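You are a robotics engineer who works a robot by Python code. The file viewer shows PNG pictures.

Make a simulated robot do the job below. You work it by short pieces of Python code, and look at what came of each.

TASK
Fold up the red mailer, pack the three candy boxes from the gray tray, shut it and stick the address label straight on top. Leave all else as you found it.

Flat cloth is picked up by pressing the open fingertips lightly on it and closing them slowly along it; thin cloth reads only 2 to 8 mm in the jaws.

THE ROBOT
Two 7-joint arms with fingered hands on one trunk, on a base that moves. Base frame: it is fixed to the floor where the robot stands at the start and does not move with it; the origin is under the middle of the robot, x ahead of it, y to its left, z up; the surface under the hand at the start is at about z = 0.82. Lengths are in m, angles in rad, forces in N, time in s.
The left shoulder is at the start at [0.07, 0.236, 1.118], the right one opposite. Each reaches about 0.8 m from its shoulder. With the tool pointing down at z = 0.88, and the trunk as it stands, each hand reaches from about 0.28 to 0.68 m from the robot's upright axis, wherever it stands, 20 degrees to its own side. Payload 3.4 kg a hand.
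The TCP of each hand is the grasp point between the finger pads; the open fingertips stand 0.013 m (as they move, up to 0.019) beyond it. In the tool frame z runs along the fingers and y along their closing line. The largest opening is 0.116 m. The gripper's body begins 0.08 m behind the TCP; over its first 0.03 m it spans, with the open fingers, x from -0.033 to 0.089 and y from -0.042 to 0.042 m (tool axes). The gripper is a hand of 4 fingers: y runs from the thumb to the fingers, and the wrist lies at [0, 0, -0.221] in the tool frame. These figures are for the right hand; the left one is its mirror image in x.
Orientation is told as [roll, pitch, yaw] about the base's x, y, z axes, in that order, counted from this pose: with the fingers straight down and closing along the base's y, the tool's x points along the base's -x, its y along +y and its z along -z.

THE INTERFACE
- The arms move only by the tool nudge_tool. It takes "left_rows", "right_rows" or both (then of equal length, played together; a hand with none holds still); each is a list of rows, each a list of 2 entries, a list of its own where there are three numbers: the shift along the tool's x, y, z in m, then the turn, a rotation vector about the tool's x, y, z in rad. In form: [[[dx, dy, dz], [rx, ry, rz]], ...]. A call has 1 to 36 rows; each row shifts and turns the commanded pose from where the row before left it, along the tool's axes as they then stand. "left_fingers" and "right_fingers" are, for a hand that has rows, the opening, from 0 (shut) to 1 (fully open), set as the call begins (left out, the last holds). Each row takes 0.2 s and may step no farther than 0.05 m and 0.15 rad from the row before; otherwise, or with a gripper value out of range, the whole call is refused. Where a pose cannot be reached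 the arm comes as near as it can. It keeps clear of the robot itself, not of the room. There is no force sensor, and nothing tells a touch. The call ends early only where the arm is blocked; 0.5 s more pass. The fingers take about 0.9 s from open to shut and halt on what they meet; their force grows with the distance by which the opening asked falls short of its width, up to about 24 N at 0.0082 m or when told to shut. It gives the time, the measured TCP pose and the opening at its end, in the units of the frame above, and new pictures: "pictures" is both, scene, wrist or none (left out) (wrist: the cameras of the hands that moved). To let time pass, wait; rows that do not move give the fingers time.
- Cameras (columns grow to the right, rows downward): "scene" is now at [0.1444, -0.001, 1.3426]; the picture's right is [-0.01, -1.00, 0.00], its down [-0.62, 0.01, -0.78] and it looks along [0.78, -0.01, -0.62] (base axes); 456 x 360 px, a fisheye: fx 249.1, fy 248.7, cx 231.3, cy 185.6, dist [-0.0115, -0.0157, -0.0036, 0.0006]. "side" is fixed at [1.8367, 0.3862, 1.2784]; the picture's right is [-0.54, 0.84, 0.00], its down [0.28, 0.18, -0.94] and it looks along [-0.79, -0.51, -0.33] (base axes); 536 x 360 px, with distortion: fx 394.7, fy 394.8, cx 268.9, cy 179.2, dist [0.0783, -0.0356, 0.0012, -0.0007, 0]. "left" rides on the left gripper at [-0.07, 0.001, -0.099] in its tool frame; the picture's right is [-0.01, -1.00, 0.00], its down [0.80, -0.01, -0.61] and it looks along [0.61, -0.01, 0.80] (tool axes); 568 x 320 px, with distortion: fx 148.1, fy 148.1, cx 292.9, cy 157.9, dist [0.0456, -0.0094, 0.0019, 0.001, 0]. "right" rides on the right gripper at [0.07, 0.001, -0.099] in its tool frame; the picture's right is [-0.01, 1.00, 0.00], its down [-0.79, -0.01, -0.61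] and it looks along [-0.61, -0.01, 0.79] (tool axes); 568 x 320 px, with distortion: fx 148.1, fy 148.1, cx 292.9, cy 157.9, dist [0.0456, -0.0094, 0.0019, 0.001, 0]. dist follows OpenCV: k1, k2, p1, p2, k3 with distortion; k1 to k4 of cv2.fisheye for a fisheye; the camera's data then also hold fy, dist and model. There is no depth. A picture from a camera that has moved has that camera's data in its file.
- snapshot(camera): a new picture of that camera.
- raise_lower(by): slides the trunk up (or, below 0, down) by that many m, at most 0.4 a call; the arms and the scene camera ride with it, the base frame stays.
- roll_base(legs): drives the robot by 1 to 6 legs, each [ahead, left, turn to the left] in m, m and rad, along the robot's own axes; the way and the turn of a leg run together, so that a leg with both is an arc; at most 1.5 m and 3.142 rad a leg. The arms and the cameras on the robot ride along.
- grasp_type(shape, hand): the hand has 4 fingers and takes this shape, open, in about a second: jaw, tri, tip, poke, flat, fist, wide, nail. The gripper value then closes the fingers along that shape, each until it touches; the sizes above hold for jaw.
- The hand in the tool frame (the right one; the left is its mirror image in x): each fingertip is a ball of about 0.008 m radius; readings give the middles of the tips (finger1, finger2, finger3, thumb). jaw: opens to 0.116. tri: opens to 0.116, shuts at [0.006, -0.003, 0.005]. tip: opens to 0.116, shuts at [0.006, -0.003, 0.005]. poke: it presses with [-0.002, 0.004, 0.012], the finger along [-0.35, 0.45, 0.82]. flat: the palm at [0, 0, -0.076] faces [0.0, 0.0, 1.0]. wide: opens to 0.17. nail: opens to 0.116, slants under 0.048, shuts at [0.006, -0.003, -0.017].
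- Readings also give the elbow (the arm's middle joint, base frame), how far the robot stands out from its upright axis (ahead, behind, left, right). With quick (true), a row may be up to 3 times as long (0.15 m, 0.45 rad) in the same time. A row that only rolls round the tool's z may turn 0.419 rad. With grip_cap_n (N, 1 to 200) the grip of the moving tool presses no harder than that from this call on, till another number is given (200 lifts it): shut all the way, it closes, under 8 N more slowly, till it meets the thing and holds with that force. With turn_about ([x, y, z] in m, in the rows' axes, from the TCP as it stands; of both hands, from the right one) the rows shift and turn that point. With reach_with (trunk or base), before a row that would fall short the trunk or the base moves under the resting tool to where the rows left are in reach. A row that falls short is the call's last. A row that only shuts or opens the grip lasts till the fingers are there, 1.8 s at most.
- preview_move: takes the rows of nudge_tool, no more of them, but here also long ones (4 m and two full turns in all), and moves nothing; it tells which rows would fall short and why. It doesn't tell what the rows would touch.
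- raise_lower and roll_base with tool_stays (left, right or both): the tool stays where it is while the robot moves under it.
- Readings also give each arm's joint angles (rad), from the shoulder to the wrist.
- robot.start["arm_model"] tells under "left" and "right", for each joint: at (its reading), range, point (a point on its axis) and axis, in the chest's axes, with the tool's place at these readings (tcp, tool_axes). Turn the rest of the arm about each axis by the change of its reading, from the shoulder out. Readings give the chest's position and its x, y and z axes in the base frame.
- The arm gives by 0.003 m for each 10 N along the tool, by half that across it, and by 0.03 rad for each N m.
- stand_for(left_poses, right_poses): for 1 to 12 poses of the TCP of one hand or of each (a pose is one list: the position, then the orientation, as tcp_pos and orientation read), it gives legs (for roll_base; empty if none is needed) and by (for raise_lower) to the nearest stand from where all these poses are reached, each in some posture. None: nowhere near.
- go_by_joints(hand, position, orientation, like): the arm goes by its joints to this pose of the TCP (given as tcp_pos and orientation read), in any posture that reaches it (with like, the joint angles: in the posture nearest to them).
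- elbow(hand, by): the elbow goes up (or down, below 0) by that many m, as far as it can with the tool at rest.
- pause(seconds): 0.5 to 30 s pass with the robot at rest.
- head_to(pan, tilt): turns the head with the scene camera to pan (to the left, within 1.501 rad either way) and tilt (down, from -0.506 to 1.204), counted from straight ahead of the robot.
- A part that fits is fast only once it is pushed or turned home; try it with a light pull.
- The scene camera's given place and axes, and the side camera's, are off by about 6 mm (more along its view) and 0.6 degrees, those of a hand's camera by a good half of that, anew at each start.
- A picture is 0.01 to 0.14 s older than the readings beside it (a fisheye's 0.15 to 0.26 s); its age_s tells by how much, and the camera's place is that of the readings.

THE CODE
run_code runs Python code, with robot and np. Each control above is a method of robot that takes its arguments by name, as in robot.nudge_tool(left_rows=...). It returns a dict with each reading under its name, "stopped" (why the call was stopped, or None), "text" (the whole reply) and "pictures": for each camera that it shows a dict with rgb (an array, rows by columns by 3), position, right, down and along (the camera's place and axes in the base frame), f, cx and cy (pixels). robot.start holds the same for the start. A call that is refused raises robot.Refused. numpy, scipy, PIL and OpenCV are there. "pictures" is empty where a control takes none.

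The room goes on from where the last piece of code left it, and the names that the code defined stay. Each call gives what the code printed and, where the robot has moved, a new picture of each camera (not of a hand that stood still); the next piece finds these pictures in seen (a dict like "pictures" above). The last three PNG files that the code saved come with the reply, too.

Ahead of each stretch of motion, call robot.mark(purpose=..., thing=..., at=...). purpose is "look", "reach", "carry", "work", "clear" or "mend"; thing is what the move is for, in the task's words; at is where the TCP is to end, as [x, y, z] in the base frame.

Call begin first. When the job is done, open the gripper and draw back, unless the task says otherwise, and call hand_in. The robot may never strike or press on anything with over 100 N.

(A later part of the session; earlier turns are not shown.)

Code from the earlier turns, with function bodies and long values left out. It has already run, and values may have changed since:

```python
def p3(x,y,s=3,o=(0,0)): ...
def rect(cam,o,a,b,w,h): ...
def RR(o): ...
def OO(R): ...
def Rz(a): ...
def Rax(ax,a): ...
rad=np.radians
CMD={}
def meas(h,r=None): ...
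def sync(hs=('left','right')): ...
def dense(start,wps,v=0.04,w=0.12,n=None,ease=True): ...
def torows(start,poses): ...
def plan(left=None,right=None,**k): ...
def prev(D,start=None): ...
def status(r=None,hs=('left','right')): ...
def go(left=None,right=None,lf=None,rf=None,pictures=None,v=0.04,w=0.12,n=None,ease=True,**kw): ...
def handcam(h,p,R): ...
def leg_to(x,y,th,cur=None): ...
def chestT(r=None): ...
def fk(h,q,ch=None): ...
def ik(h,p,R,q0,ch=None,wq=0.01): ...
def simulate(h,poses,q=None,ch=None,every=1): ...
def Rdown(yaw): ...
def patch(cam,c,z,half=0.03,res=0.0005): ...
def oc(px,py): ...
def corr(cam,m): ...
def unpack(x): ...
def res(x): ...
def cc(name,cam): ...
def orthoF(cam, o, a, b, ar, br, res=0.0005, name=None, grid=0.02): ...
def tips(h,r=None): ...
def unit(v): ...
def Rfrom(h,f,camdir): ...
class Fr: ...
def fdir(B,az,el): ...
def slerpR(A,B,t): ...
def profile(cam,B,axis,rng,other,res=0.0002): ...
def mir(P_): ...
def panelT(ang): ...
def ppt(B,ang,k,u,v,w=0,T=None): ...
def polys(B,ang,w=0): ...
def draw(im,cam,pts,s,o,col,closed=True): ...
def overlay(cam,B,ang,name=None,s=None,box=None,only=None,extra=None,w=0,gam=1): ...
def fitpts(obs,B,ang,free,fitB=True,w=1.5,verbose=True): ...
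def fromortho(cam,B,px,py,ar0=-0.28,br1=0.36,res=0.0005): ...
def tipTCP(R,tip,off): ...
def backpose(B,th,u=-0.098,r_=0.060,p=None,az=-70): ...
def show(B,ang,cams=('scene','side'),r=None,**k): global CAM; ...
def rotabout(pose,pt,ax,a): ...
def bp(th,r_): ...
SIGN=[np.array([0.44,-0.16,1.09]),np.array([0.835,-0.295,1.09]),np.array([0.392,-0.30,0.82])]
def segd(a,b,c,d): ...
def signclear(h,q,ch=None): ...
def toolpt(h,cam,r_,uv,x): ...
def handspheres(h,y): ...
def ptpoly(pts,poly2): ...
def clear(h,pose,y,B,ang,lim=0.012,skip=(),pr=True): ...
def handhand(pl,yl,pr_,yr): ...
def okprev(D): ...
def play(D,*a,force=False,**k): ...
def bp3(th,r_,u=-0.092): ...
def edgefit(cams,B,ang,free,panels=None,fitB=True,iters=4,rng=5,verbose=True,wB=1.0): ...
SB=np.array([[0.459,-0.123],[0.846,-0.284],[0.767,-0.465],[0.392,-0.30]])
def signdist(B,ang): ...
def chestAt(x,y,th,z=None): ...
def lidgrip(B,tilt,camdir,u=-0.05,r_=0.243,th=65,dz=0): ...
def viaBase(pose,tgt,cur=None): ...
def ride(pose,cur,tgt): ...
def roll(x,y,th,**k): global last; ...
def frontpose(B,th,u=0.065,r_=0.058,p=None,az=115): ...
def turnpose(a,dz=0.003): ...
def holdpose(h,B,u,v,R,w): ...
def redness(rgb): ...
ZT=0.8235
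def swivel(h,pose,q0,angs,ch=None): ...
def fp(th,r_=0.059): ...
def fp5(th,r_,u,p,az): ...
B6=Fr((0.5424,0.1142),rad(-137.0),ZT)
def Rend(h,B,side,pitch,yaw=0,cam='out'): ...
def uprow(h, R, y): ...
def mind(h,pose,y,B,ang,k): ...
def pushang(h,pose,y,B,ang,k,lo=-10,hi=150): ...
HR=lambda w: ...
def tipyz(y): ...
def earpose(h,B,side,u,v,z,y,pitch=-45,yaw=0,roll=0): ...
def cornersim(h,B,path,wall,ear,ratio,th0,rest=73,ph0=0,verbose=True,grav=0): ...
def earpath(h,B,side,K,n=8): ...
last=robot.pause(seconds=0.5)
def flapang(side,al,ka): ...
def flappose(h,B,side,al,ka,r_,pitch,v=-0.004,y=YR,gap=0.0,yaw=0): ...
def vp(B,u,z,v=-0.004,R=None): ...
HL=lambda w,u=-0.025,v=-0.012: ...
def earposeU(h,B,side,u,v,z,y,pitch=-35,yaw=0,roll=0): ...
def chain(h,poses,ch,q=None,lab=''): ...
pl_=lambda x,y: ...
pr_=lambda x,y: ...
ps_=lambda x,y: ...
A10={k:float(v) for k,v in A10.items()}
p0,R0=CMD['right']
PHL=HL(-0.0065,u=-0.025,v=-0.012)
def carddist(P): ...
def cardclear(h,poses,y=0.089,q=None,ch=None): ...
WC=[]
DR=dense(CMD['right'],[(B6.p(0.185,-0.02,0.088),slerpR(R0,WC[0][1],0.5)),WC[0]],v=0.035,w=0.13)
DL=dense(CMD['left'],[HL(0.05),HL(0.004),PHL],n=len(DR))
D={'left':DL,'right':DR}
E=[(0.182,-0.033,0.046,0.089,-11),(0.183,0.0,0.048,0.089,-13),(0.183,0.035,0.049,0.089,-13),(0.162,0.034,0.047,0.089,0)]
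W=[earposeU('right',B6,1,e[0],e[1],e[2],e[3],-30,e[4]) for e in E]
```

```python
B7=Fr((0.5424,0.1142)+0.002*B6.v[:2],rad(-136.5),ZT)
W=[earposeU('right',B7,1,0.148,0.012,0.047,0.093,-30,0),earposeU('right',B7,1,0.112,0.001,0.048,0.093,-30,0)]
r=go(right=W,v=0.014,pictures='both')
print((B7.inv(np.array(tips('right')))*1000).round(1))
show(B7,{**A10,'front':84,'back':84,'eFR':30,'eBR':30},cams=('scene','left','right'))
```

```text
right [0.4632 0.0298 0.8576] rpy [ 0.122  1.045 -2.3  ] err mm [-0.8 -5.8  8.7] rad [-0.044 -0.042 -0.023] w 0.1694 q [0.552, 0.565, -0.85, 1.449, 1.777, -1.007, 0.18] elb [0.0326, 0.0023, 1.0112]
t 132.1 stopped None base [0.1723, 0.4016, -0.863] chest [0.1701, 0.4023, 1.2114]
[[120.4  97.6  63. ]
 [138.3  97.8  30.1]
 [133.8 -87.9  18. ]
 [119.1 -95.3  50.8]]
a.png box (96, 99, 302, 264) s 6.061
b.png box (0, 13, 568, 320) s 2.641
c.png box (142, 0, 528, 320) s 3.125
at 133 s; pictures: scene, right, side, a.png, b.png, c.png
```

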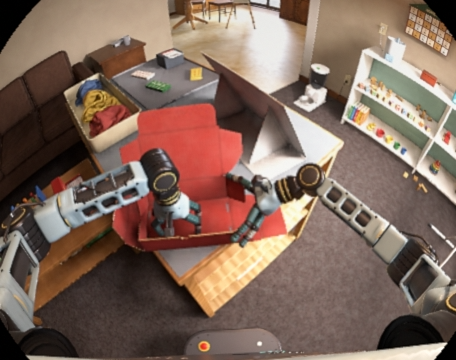

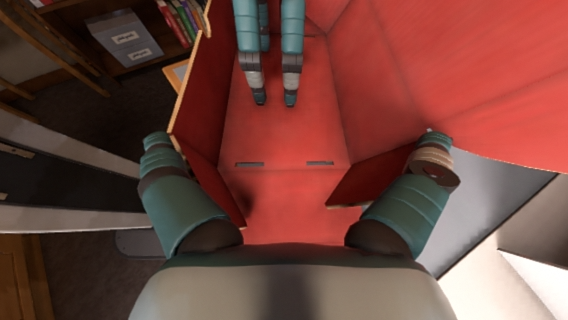

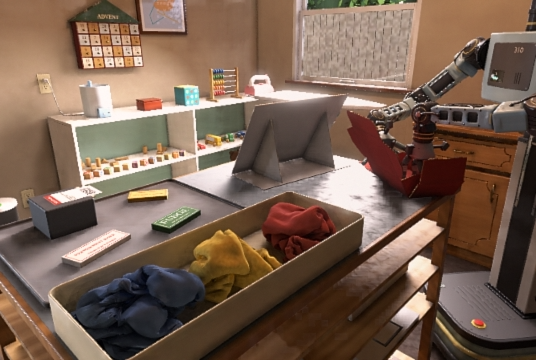

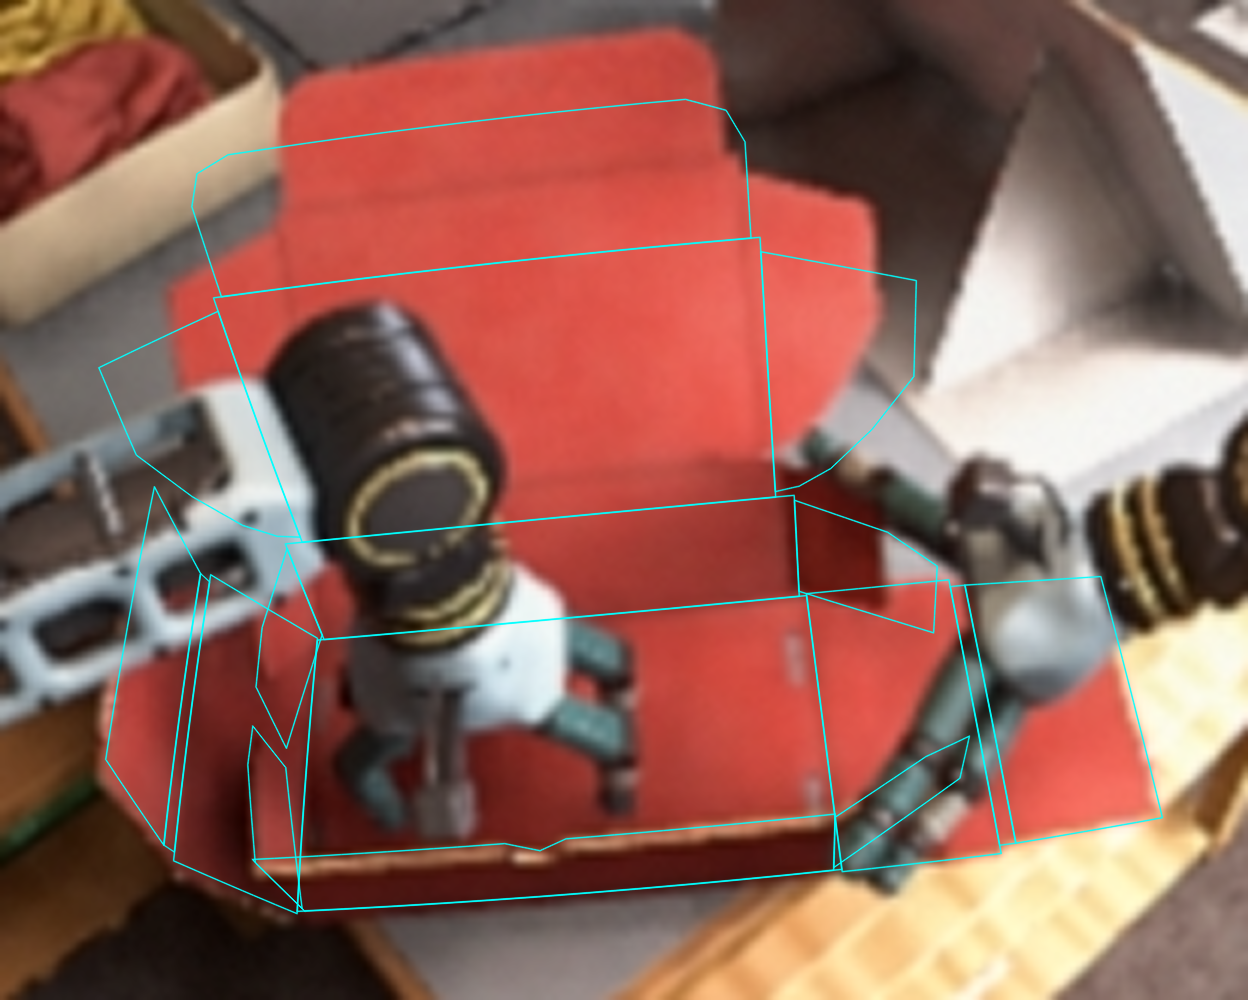

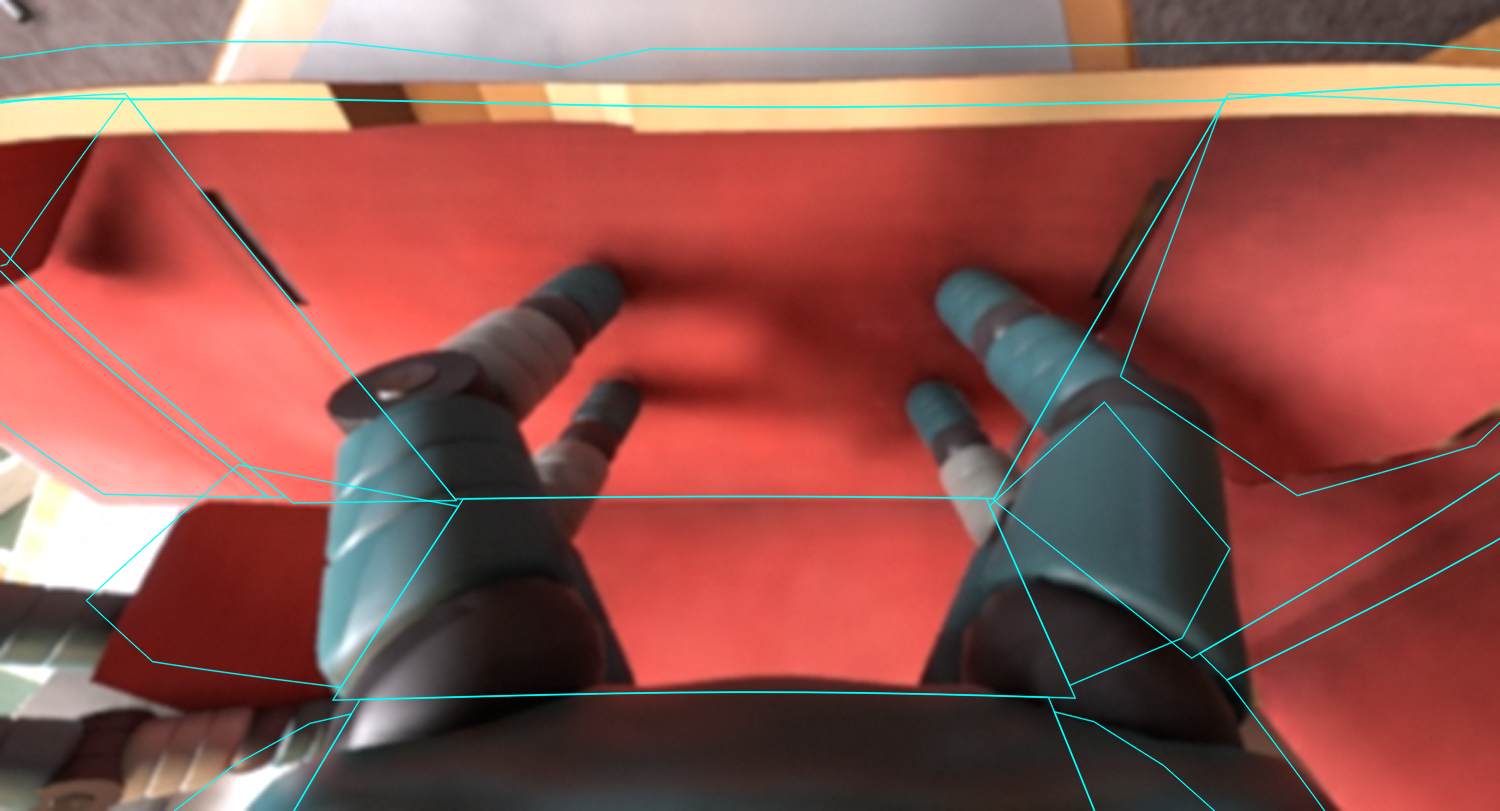

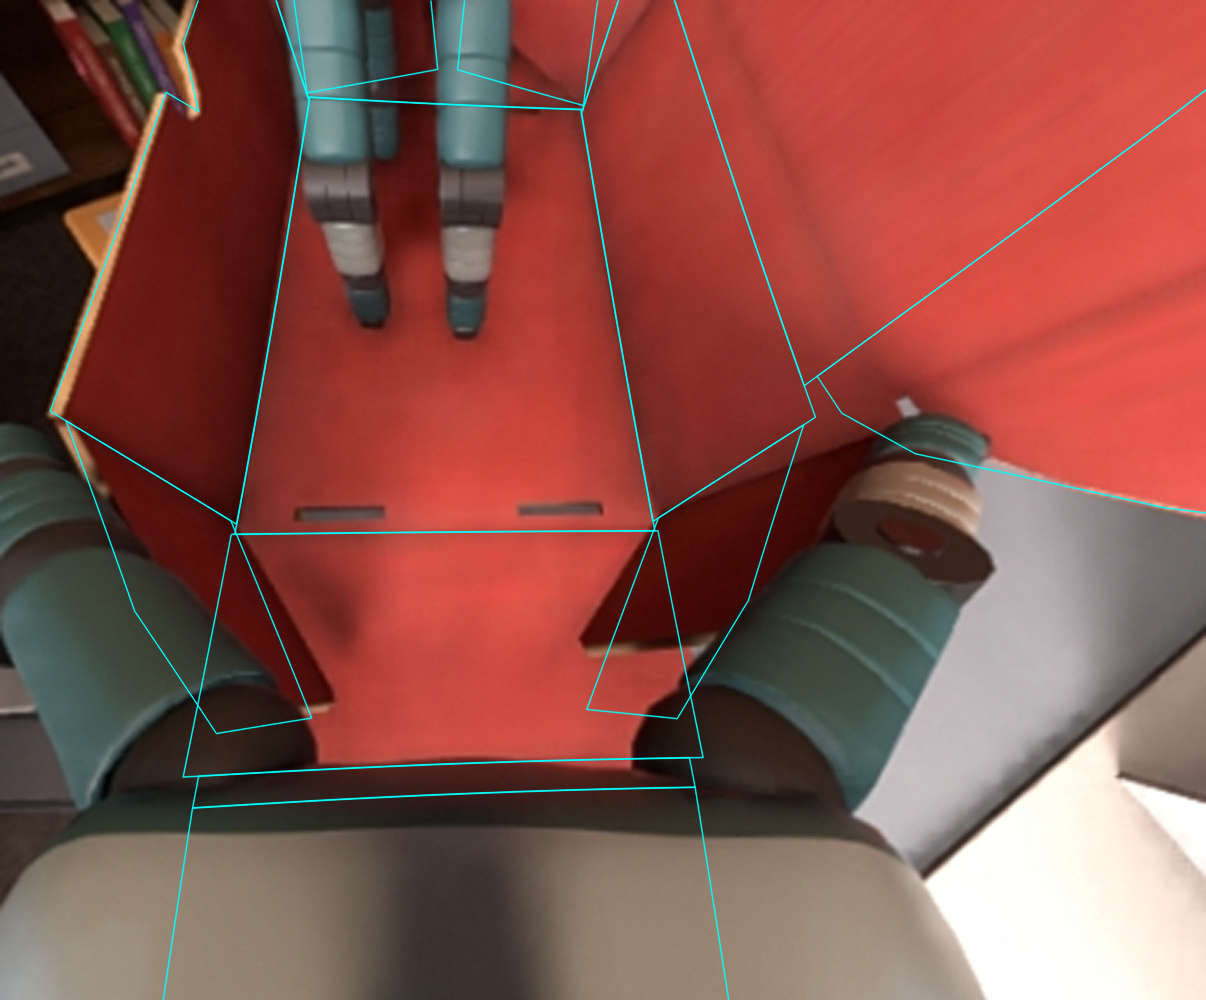

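```python
W=[earposeU('right',B7,1,0.145,0.012,0.049,0.093,-28,0),earposeU('right',B7,1,0.168,0.016,0.050,0.093,-18,0),earposeU('right',B7,1,0.166,-0.008,0.050,0.093,-14,0)]
for P,(fa,ba) in zip(W,[(85,62),(85,62),(75,82)]):
    A={**A10,'front':fa,'back':ba}
    pf=pushang('right',P,0.093,B7,A,'eFR',hi=60); pb=pushang('right',P,0.093,B7,A,'eBR',hi=60); print(pf,pb)
    clear('right',P,0.093,B7,{**A,'eFR':pf[0]+1 if pf else 0,'eBR':pb[0]+1 if pb else 0},lim=0.012)
D=plan(right=W,v=0.015,w=0.08); print(cardclear('right',D['right']))
robot.mark(purpose='mend',thing='red mailer: free the back right ear and raise the back wall',at=list(map(float,W[-1][0])))
r=play(D,pictures='both')
print((B7.inv(np.array(tips('right')))*1000).round(1))
show(B7,{**A10,'front':76,'back':78,'eFR':8,'eBR':20},cams=('scene','right'))
```

```text
(np.float64(21.0), 'distc-', [167.0, -133.0, -10.0]) (np.float64(22.0), 'distc+', [168.0, 136.0, -9.0])
   right eBR: distc+ 0, proxc+ 6, tipc+ 8 | eFR: distc- 1, tipc- 6, distb- 9, proxc- 10 | oR: tipb- 10, distb- 11 | table: tipb+ 10
(np.float64(13.0), 'distc-', [180.0, -127.0, -9.0]) (np.float64(1.0), 'distc+', [174.0, 135.0, -6.0])
   right eBR: distc+ 0, tipc+ 2, distb+ 12 | eFR: distc- 0, tipc- 4, distb- 7, tipb- 10 | oR: tipb- 6, distb- 8 | sR: distb- 8, tipb- 10 | iR: distb- 9 | table: tipb+ 9, distb+ 10
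(np.float64(1.0), 'distc-', [185.0, -131.0, -6.0]) (np.float64(11.0), 'distc+', [184.0, 128.0, -9.0])
   right eBR: distc+ 1, tipc+ 7, distb+ 9 | eFR: distc- 0, tipc- 8, distb- 9 | oR: distb+ 8, tipb+ 10 | sR: distb+ 10 | iR: distb+ 10 | table: tipb+ 8, distb+ 9
[91, 81, 73, 67, 62, 64, 77, 86]
right [0.4236 0.008  0.8521] rpy [ 0.023  1.323 -2.367] err mm [ 0.5 -1.3 -0. ] rad [-0.006 -0.001 -0.007] w 0.17 q [0.429, 0.531, -0.67, 1.223, 2.073, -1.23, -0.168] elb [0.0232, 0.0214, 0.9908]
t 135.7 stopped None base [0.1723, 0.4016, -0.863] chest [0.1737, 0.4005, 1.2105]
[[ 168.8   87.7   50.7]
 [ 177.1   86.4   14.2]
 [ 176.6 -101.8   13.2]
 [ 168.  -101.4   49.5]]
a.png box (98, 94, 302, 264) s 5.882
b.png box (167, 0, 511, 320) s 3.125
at 136 s; pictures: scene, right, side, a.png, b.png
```

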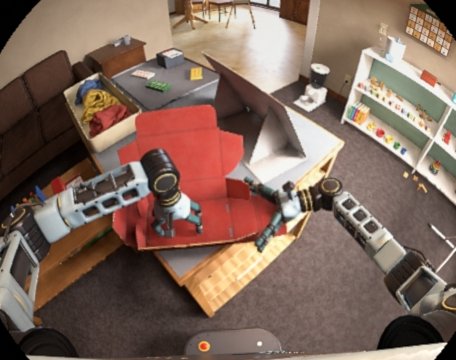

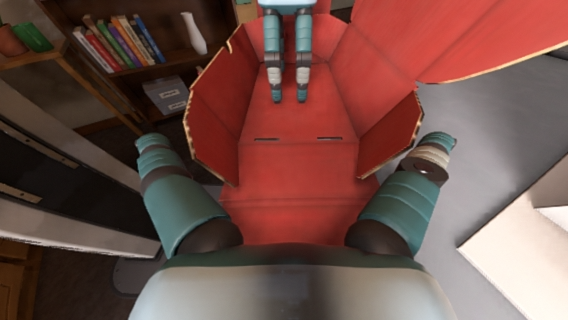

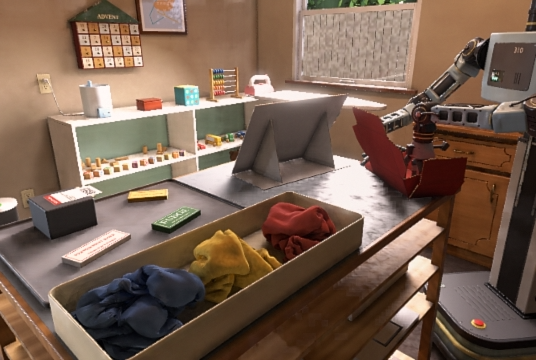

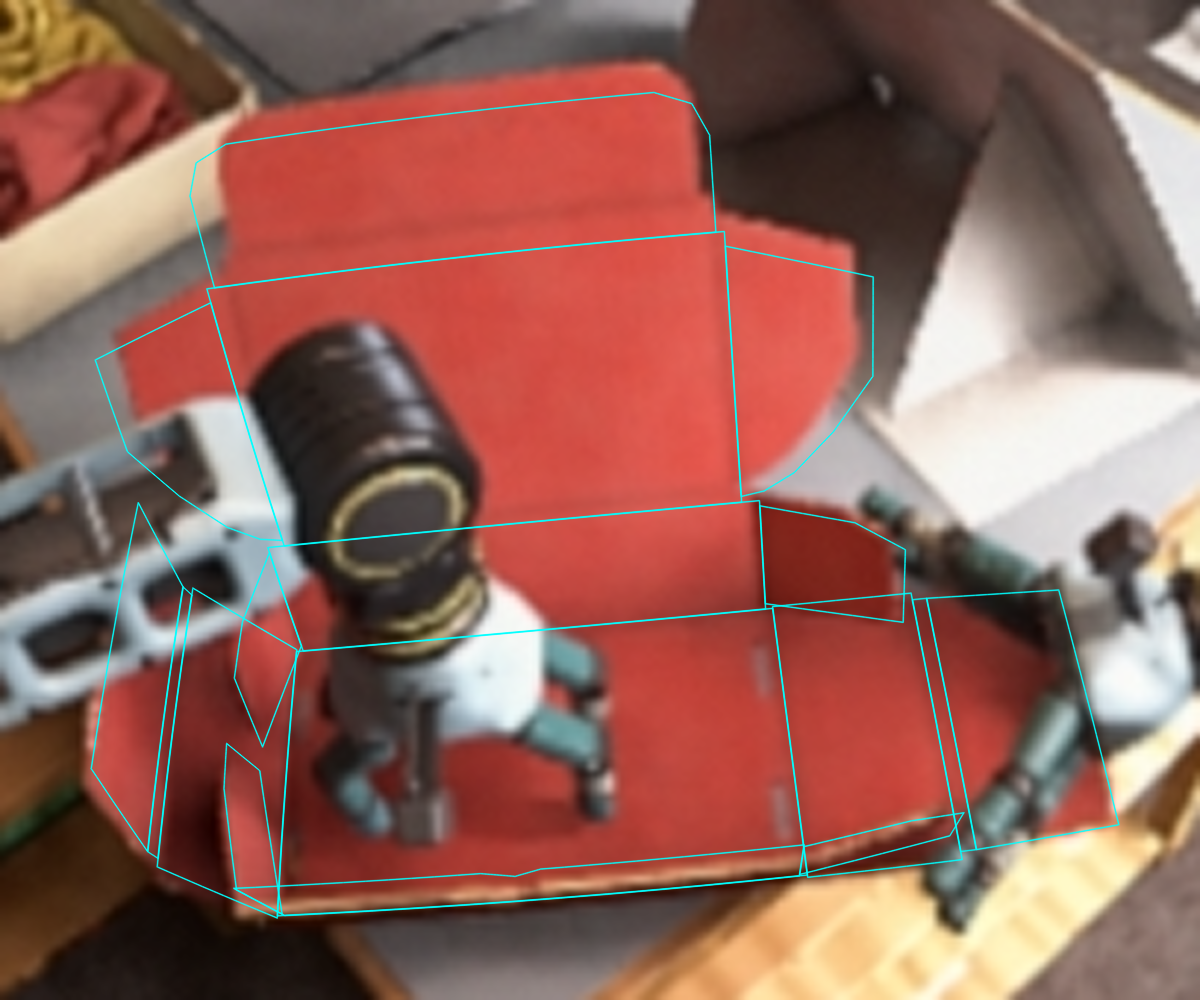

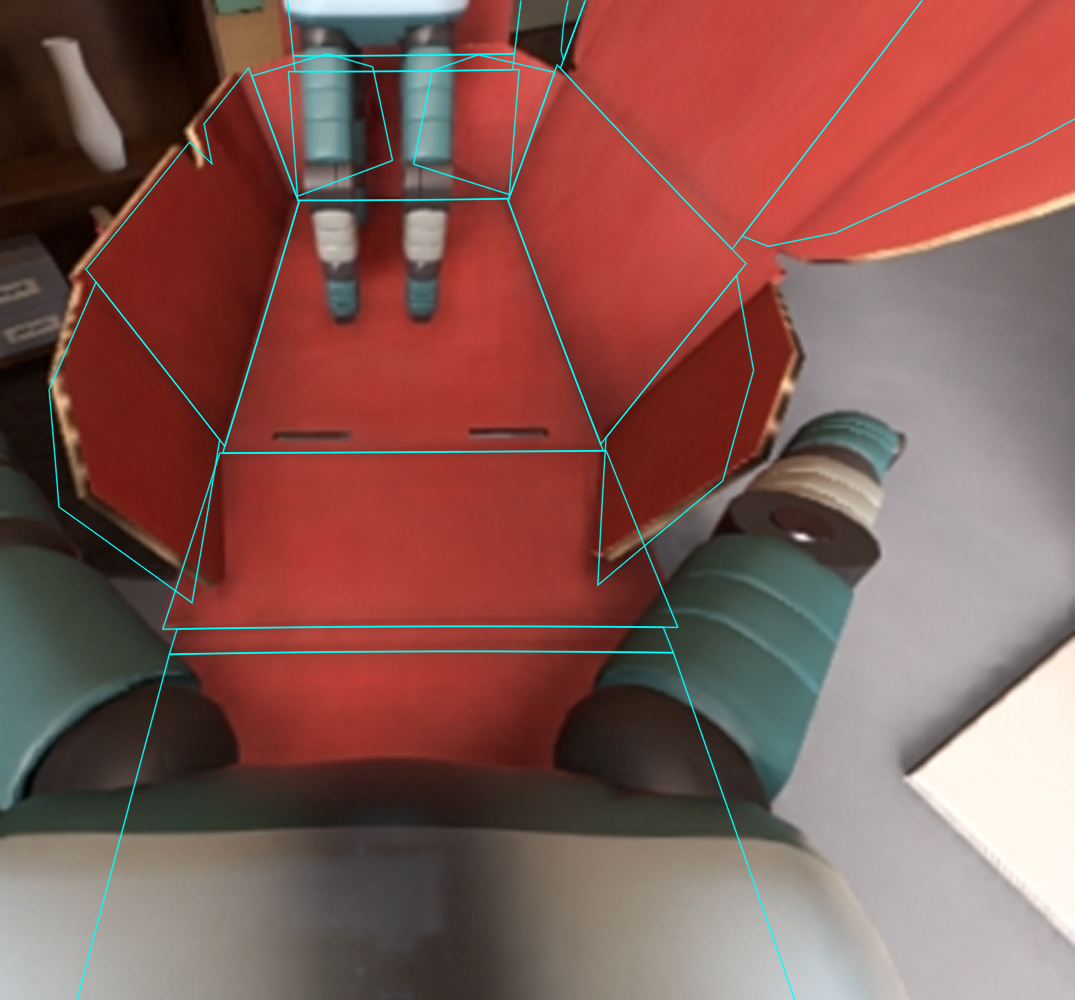

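```python
P1=earposeU('right',B7,1,0.153,0.000,0.043,0.035,-35)
print((B7.inv(CMD['right'][0])*1000).round(1),(B7.inv(P1[0])*1000).round(1))
clear('right',P1,0.035,B7,{**A10,'front':85,'back':82,'eFR':58,'eBR':58},lim=0.012)
D=plan(right=[P1],w=0.1); print(cardclear('right',D['right']))
robot.mark(purpose='work',thing='red mailer: fold the right ears in',at=list(map(float,earposeU('right',B7,1,0.092,0,0.043,0.046,-35)[0])))
r=play(D,None,0.32)
for i in range(8):
    last=robot.pause(seconds=0.8); ft=np.abs(np.array(last['right_fingertips'])[:,1]); print(last['time_s'],ft.round(3))
    if ft.max()<0.040: break
status()
print((B7.inv(np.array(tips('right')))*1000).round(1))
show(B7,{**A10,'front':84,'back':80,'eFR':58,'eBR':58},cams=('scene','right'))
```

```text
[158.8  -8.   28.6] [167.2  -0.   29.8]
   right eBR: tipc+ -0, distc+ 6 | eFR: tipc- 1, distc- 7 | oR: tipb+ 4, tipb- 4, distb- 8, distb+ 8 | sR: distb+ 9, distb- 9, tipb- 9, tipb+ 9 | table: tipb+ 7, tipb- 10, distb+ 10
[84, 82, 80, 78, 77]
right [ 0.4223 -0.0039  0.8529] rpy [ 2.000e-03  9.640e-01 -2.392e+00] err mm [-0.2 -1.5 -0.4] rad [ 0.002 -0.004 -0.011] w 0.1182 q [0.571, 0.668, -0.84, 1.456, 1.796, -1.11, 0.204] elb [0.0113, -0.0102, 1.0249]
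t 137.3 stopped None base [0.1723, 0.4016, -0.863] chest [0.1736, 0.4003, 1.2103]
138.2 [0.017 0.005 0.007 0.029]
left [0.5505 0.1359 0.8363] rpy [-1.000e-03  8.000e-03  2.323e+00] err mm [-2.  -4.1  6.3] rad [-0.005 -0.006  0.002] w 0.0807 q [1.03, 0.613, -1.384, 1.71, 1.11, -1.494, -0.45] elb [0.6374, 0.4301, 1.0858]
right [ 0.4223 -0.0039  0.8529] rpy [ 2.00e-03  9.66e-01 -2.39e+00] err mm [-0.2 -1.5 -0.4] rad [ 0.003 -0.005 -0.009] w 0.0307 q [0.571, 0.668, -0.84, 1.456, 1.796, -1.112, 0.202] elb [0.0113, -0.0102, 1.0249]
t 138.2 stopped None base [0.1723, 0.4016, -0.863] chest [0.1739, 0.4002, 1.2103]
[[154.5  18.5  42.9]
 [179.9   5.6  14.7]
 [180.2  -5.8  14.2]
 [153.2 -28.3  42.7]]
a.png box (97, 95, 302, 264) s 5.917
b.png box (163, 0, 524, 287) s 3.484
at 139 s; pictures: scene, right, left, side, a.png, b.png
```

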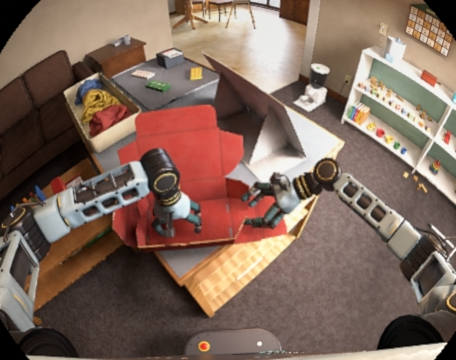

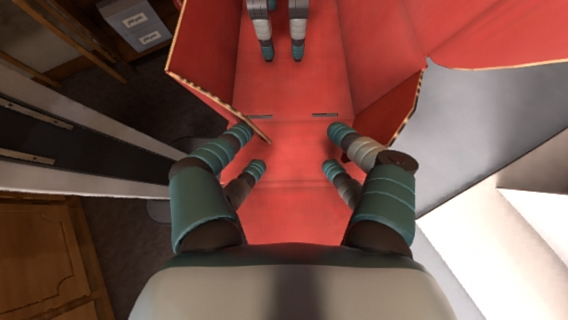

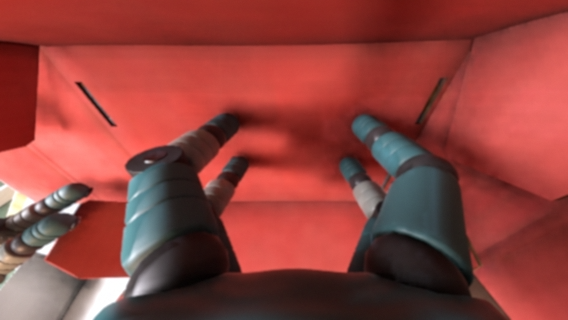

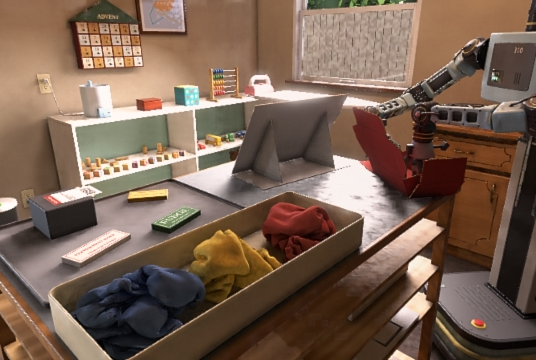

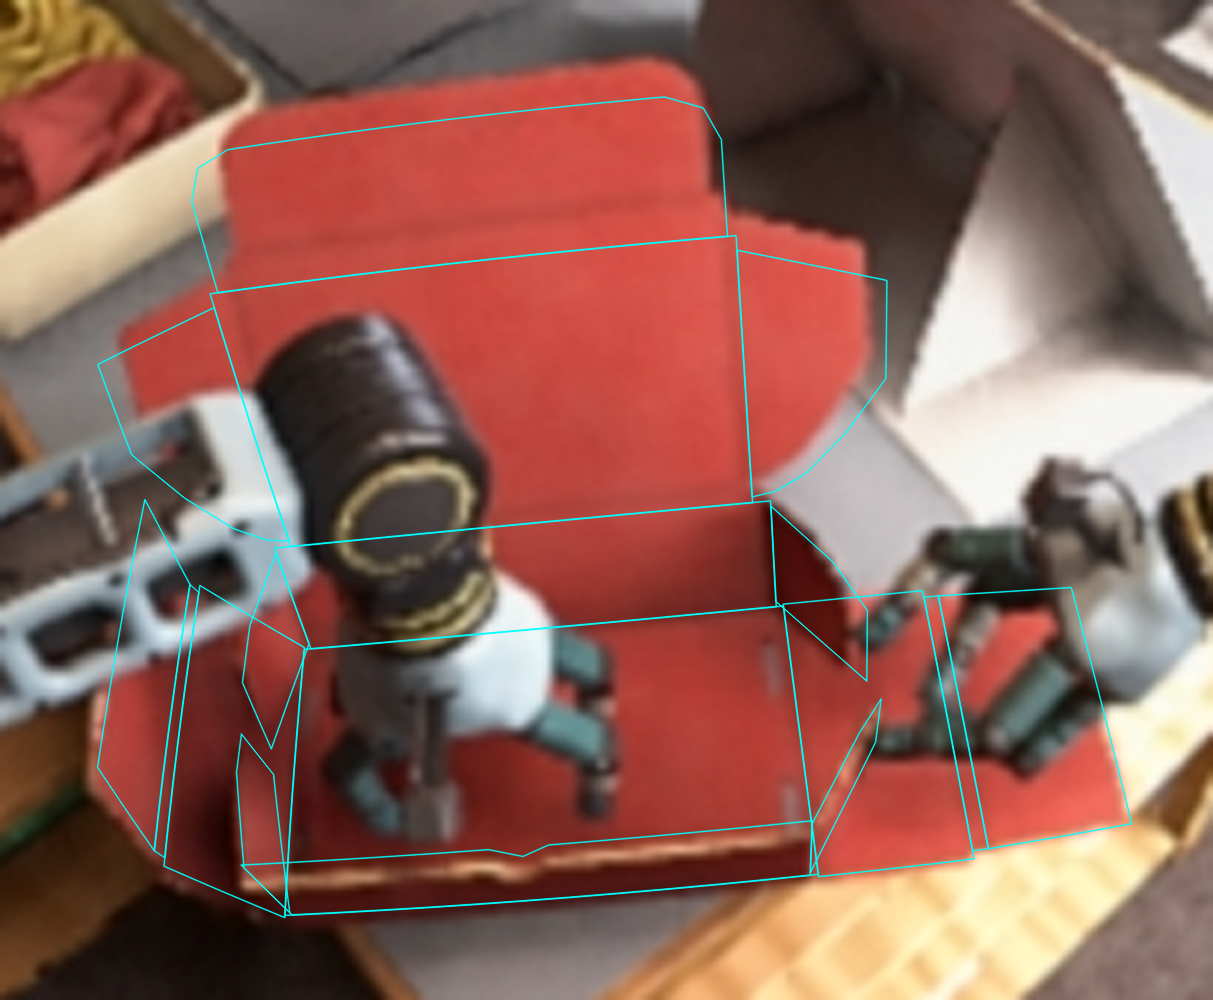

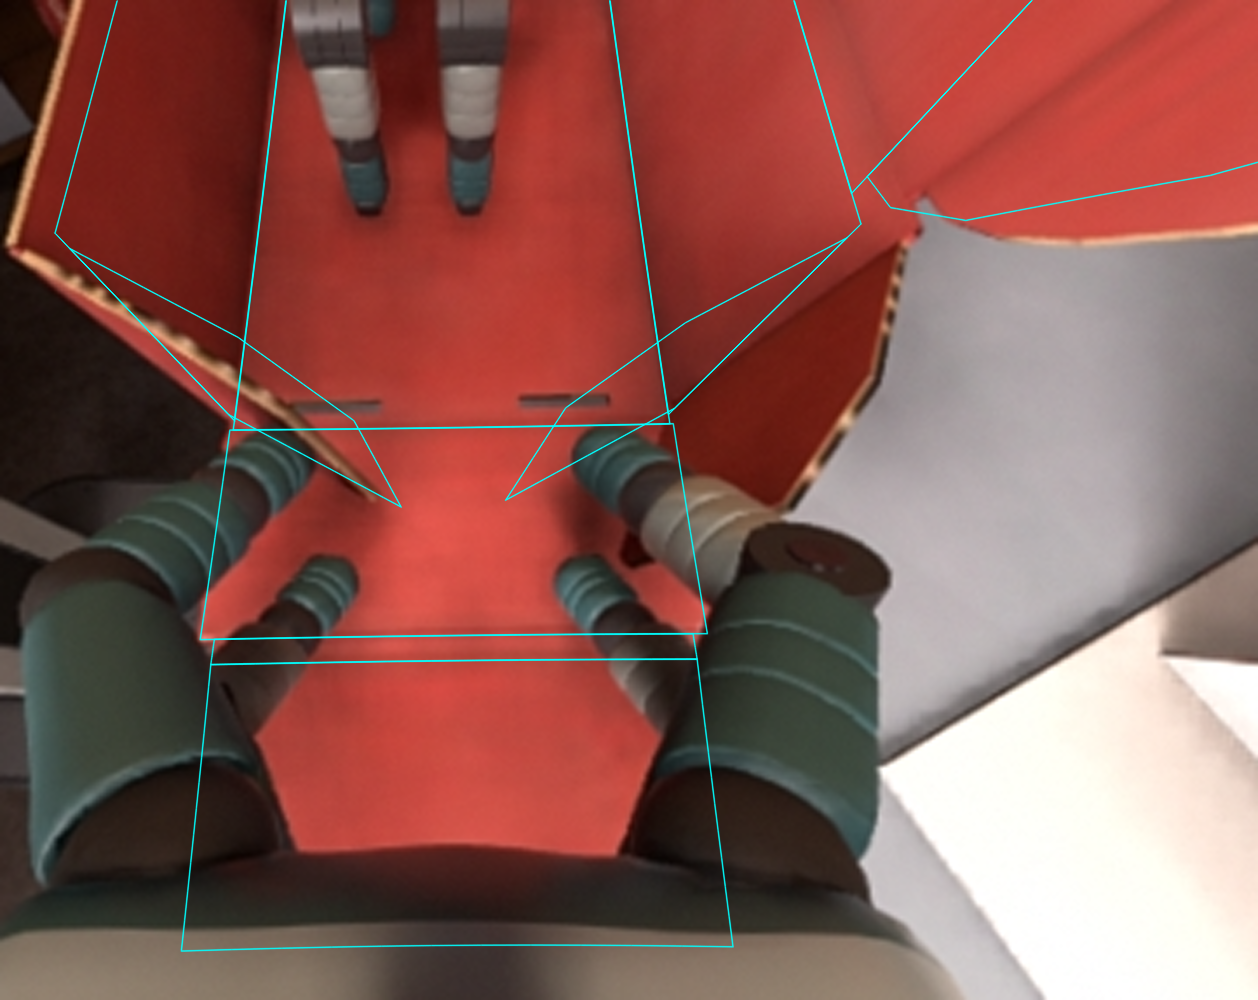

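```python
eu=lambda u,v,z=0.043,y=0.035,p=-35,yaw=0: earposeU('right',B7,1,u,v,z,y,p,yaw)
W1=[eu(0.148,-0.014),eu(0.095,-0.016)]
W2=[eu(0.15,-0.014,y=0.046),eu(0.197,0.0,0.046,y=0.046,yaw=-4),eu(0.19,0.050,0.046,y=0.046,p=-30,yaw=-12),eu(0.156,0.052,0.045,y=0.046,p=-30,yaw=-12)]
A11={**A10,'front':70,'back':60,'eFR':70,'eBR':17}
D2=dense(W1[-1],W2,v=0.022,w=0.1)
for P in D2[3:]: clear('right',P,0.046,B7,A11,lim=0.008)
print(cardclear('right',D2,0.046))
r=go(right=W1,v=0.016,pictures='wrist')
c1=cc('right',r['pictures']['right']); overlay(c1,B7,{**A11,'front':66,'eFR':130},'c.png')
```

```text
right oR: tipb- 5, tipb+ 5 | sR: tipb+ 5, tipb- 5 | iR: tipb+ 5, tipb- 6 | table: tipb+ 8
   right iR: tipb+ 6, tipb- 6
   right iR: tipb- 7, tipb+ 7
   right iR: tipb- 6, tipb+ 8
   right sR: tipb- 5 | iR: tipb- 5
   right oR: tipb- 4, distb- 8 | sR: tipb- 7 | table: tipb+ 7, tipb- 7
   right eBR: tipc+ 4, distc+ 4 | oR: tipb- 4, distb- 7 | table: tipb+ 7, tipb- 7
[115, 117, 118, 122, 120, 111, 89, 71, 68, 70]
right [0.4532 0.0493 0.8532] rpy [ 0.     0.966 -2.392] err mm [-0.3  0.1 -0.1] rad [ 0.004 -0.004 -0.01 ] w 0.0535 q [0.562, 0.597, -0.899, 1.541, 1.682, -1.021, 0.344] elb [0.0296, -0.0006, 1.0143]
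t 140.7 stopped None base [0.1723, 0.4016, -0.863] chest [0.1741, 0.4003, 1.2103]
c.png box (143, 0, 556, 320) s 3.125
at 141 s; pictures: scene, right, side, c.png
```

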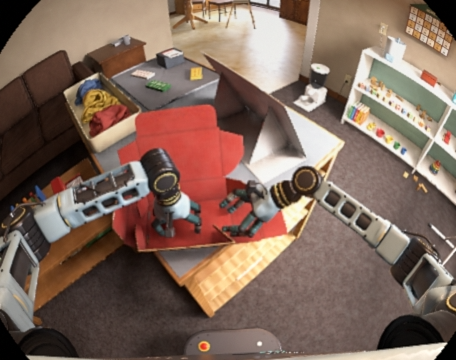

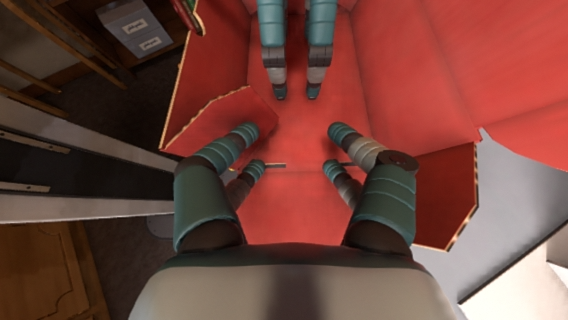

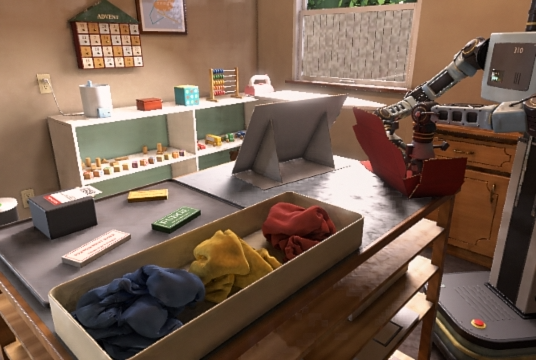

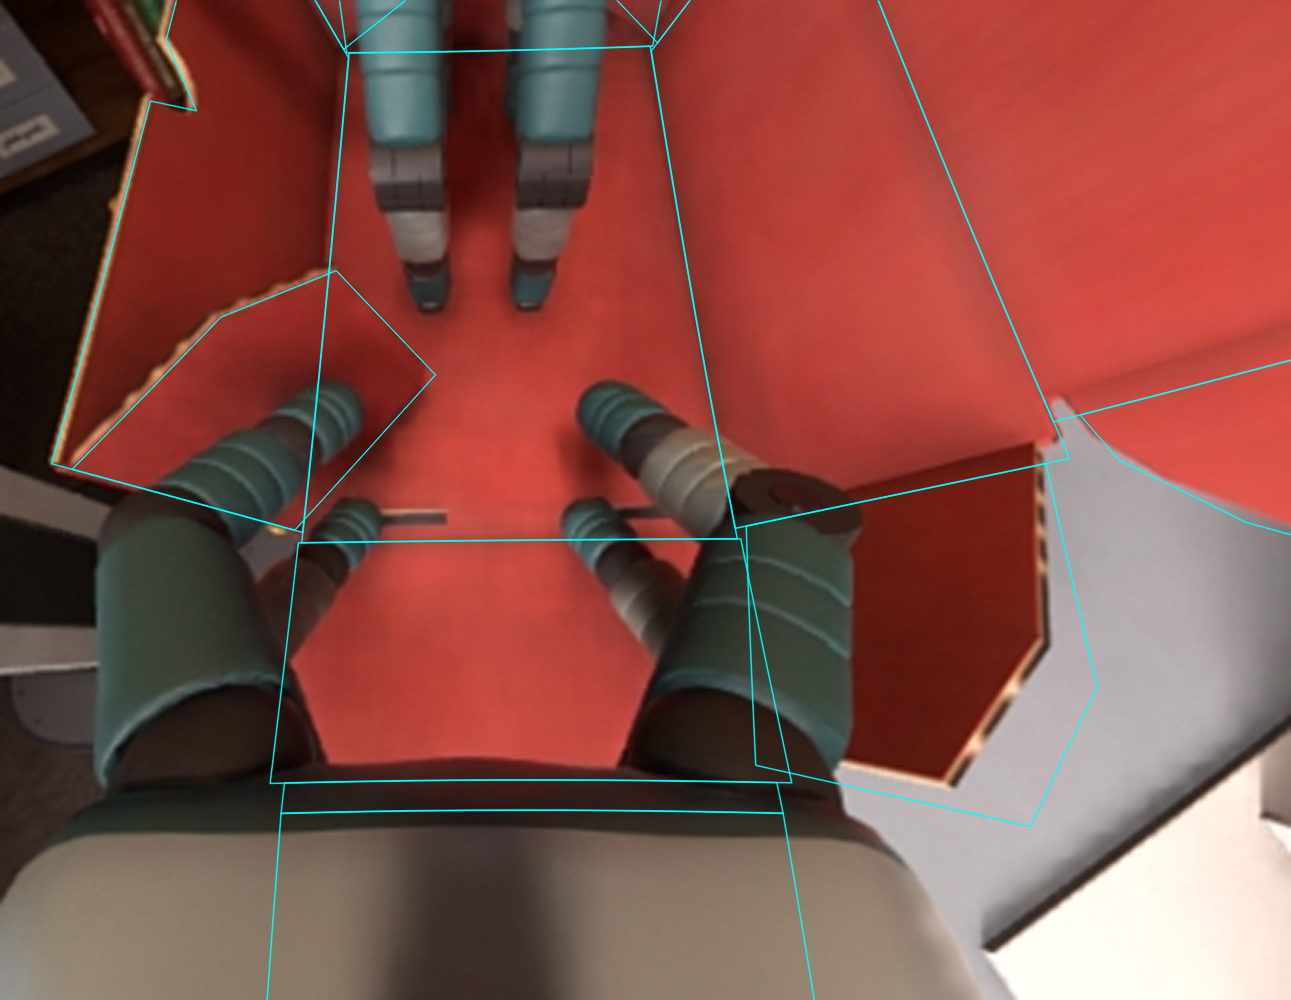

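```python
A11={**A10,'front':70,'back':63,'eFR':70,'eBR':27}
W2=[eu(0.15,-0.016,y=0.046),eu(0.192,-0.006,0.046,y=0.046,yaw=-3),eu(0.186,0.040,0.046,y=0.046,p=-33,yaw=-6),eu(0.160,0.041,0.044,y=0.046,p=-34,yaw=-6)]
W3=[eu(0.158,0.017,0.044,y=0.046,yaw=-3),eu(0.148,0.002,y=0.046),eu(0.122,0.001,y=0.046),eu(0.092,0.003,y=0.046)]
D2=dense(CMD['right'],W2,v=0.022,w=0.1); D3=dense(D2[-1],W3,v=0.013,w=0.1)
for P in D2[3:]: clear('right',P,0.046,B7,A11,lim=0.008,skip=('oR','iR','sR','table'))
print(cardclear('right',D2+D3,0.046))
for P in D3: print(pushang('right',P,0.046,B7,{**A11,'back':70},'eBR'))
r=play({'right':D2+D3},None,(0.092-0.016)/0.17,pictures='both')
print((B7.inv(np.array(tips('right')))*1000).round(1))
show(B7,{**A11,'front':66,'back':60,'eFR':128,'eBR':130},cams=('scene','right'))
```

```text
right 
   right 
   right 
   right 
   right 
   right eBR: tipc+ 7
[116, 118, 120, 125, 122, 106, 82, 74, 75, 81, 91, 99, 103, 102, 99, 98, 97, 96]
(np.float64(19.0), 'tipc+', [165.0, 117.0, -9.0])
(np.float64(32.0), 'tipc+', [166.0, 113.0, -9.0])
(np.float64(47.0), 'tipc+', [164.0, 109.0, -9.0])
(np.float64(61.0), 'tipc+', [164.0, 105.0, -9.0])
(np.float64(75.0), 'tipc+', [159.0, 104.0, -9.0])
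(np.float64(94.0), 'tipc+', [153.0, 105.0, -9.0])
(np.float64(112.0), 'tipc+', [153.0, 105.0, -9.0])
(np.float64(128.0), 'tipc+', [155.0, 105.0, -9.0])
(np.float64(135.0), 'tipc+', [158.0, 106.0, -9.0])
right [0.4687 0.0366 0.8541] rpy [ 0.012  0.962 -2.379] err mm [ 0.5 -0.3  0.3] rad [-0.004 -0.006 -0.006] w 0.0764 q [0.621, 0.553, -0.922, 1.45, 1.705, -1.035, 0.311] elb [0.0464, -0.0062, 1.019]
t 145.0 stopped None base [0.1723, 0.4016, -0.863] chest [0.174, 0.4002, 1.211]
[[ 93.   49.9  43.7]
 [114.3  49.3  13.5]
 [113.1 -41.4  11.1]
 [ 91.9 -42.7  42.5]]
a.png box (98, 86, 302, 264) s 5.618
b.png box (110, 0, 568, 320) s 3.125
at 145 s; pictures: scene, right, side, a.png, b.png
```

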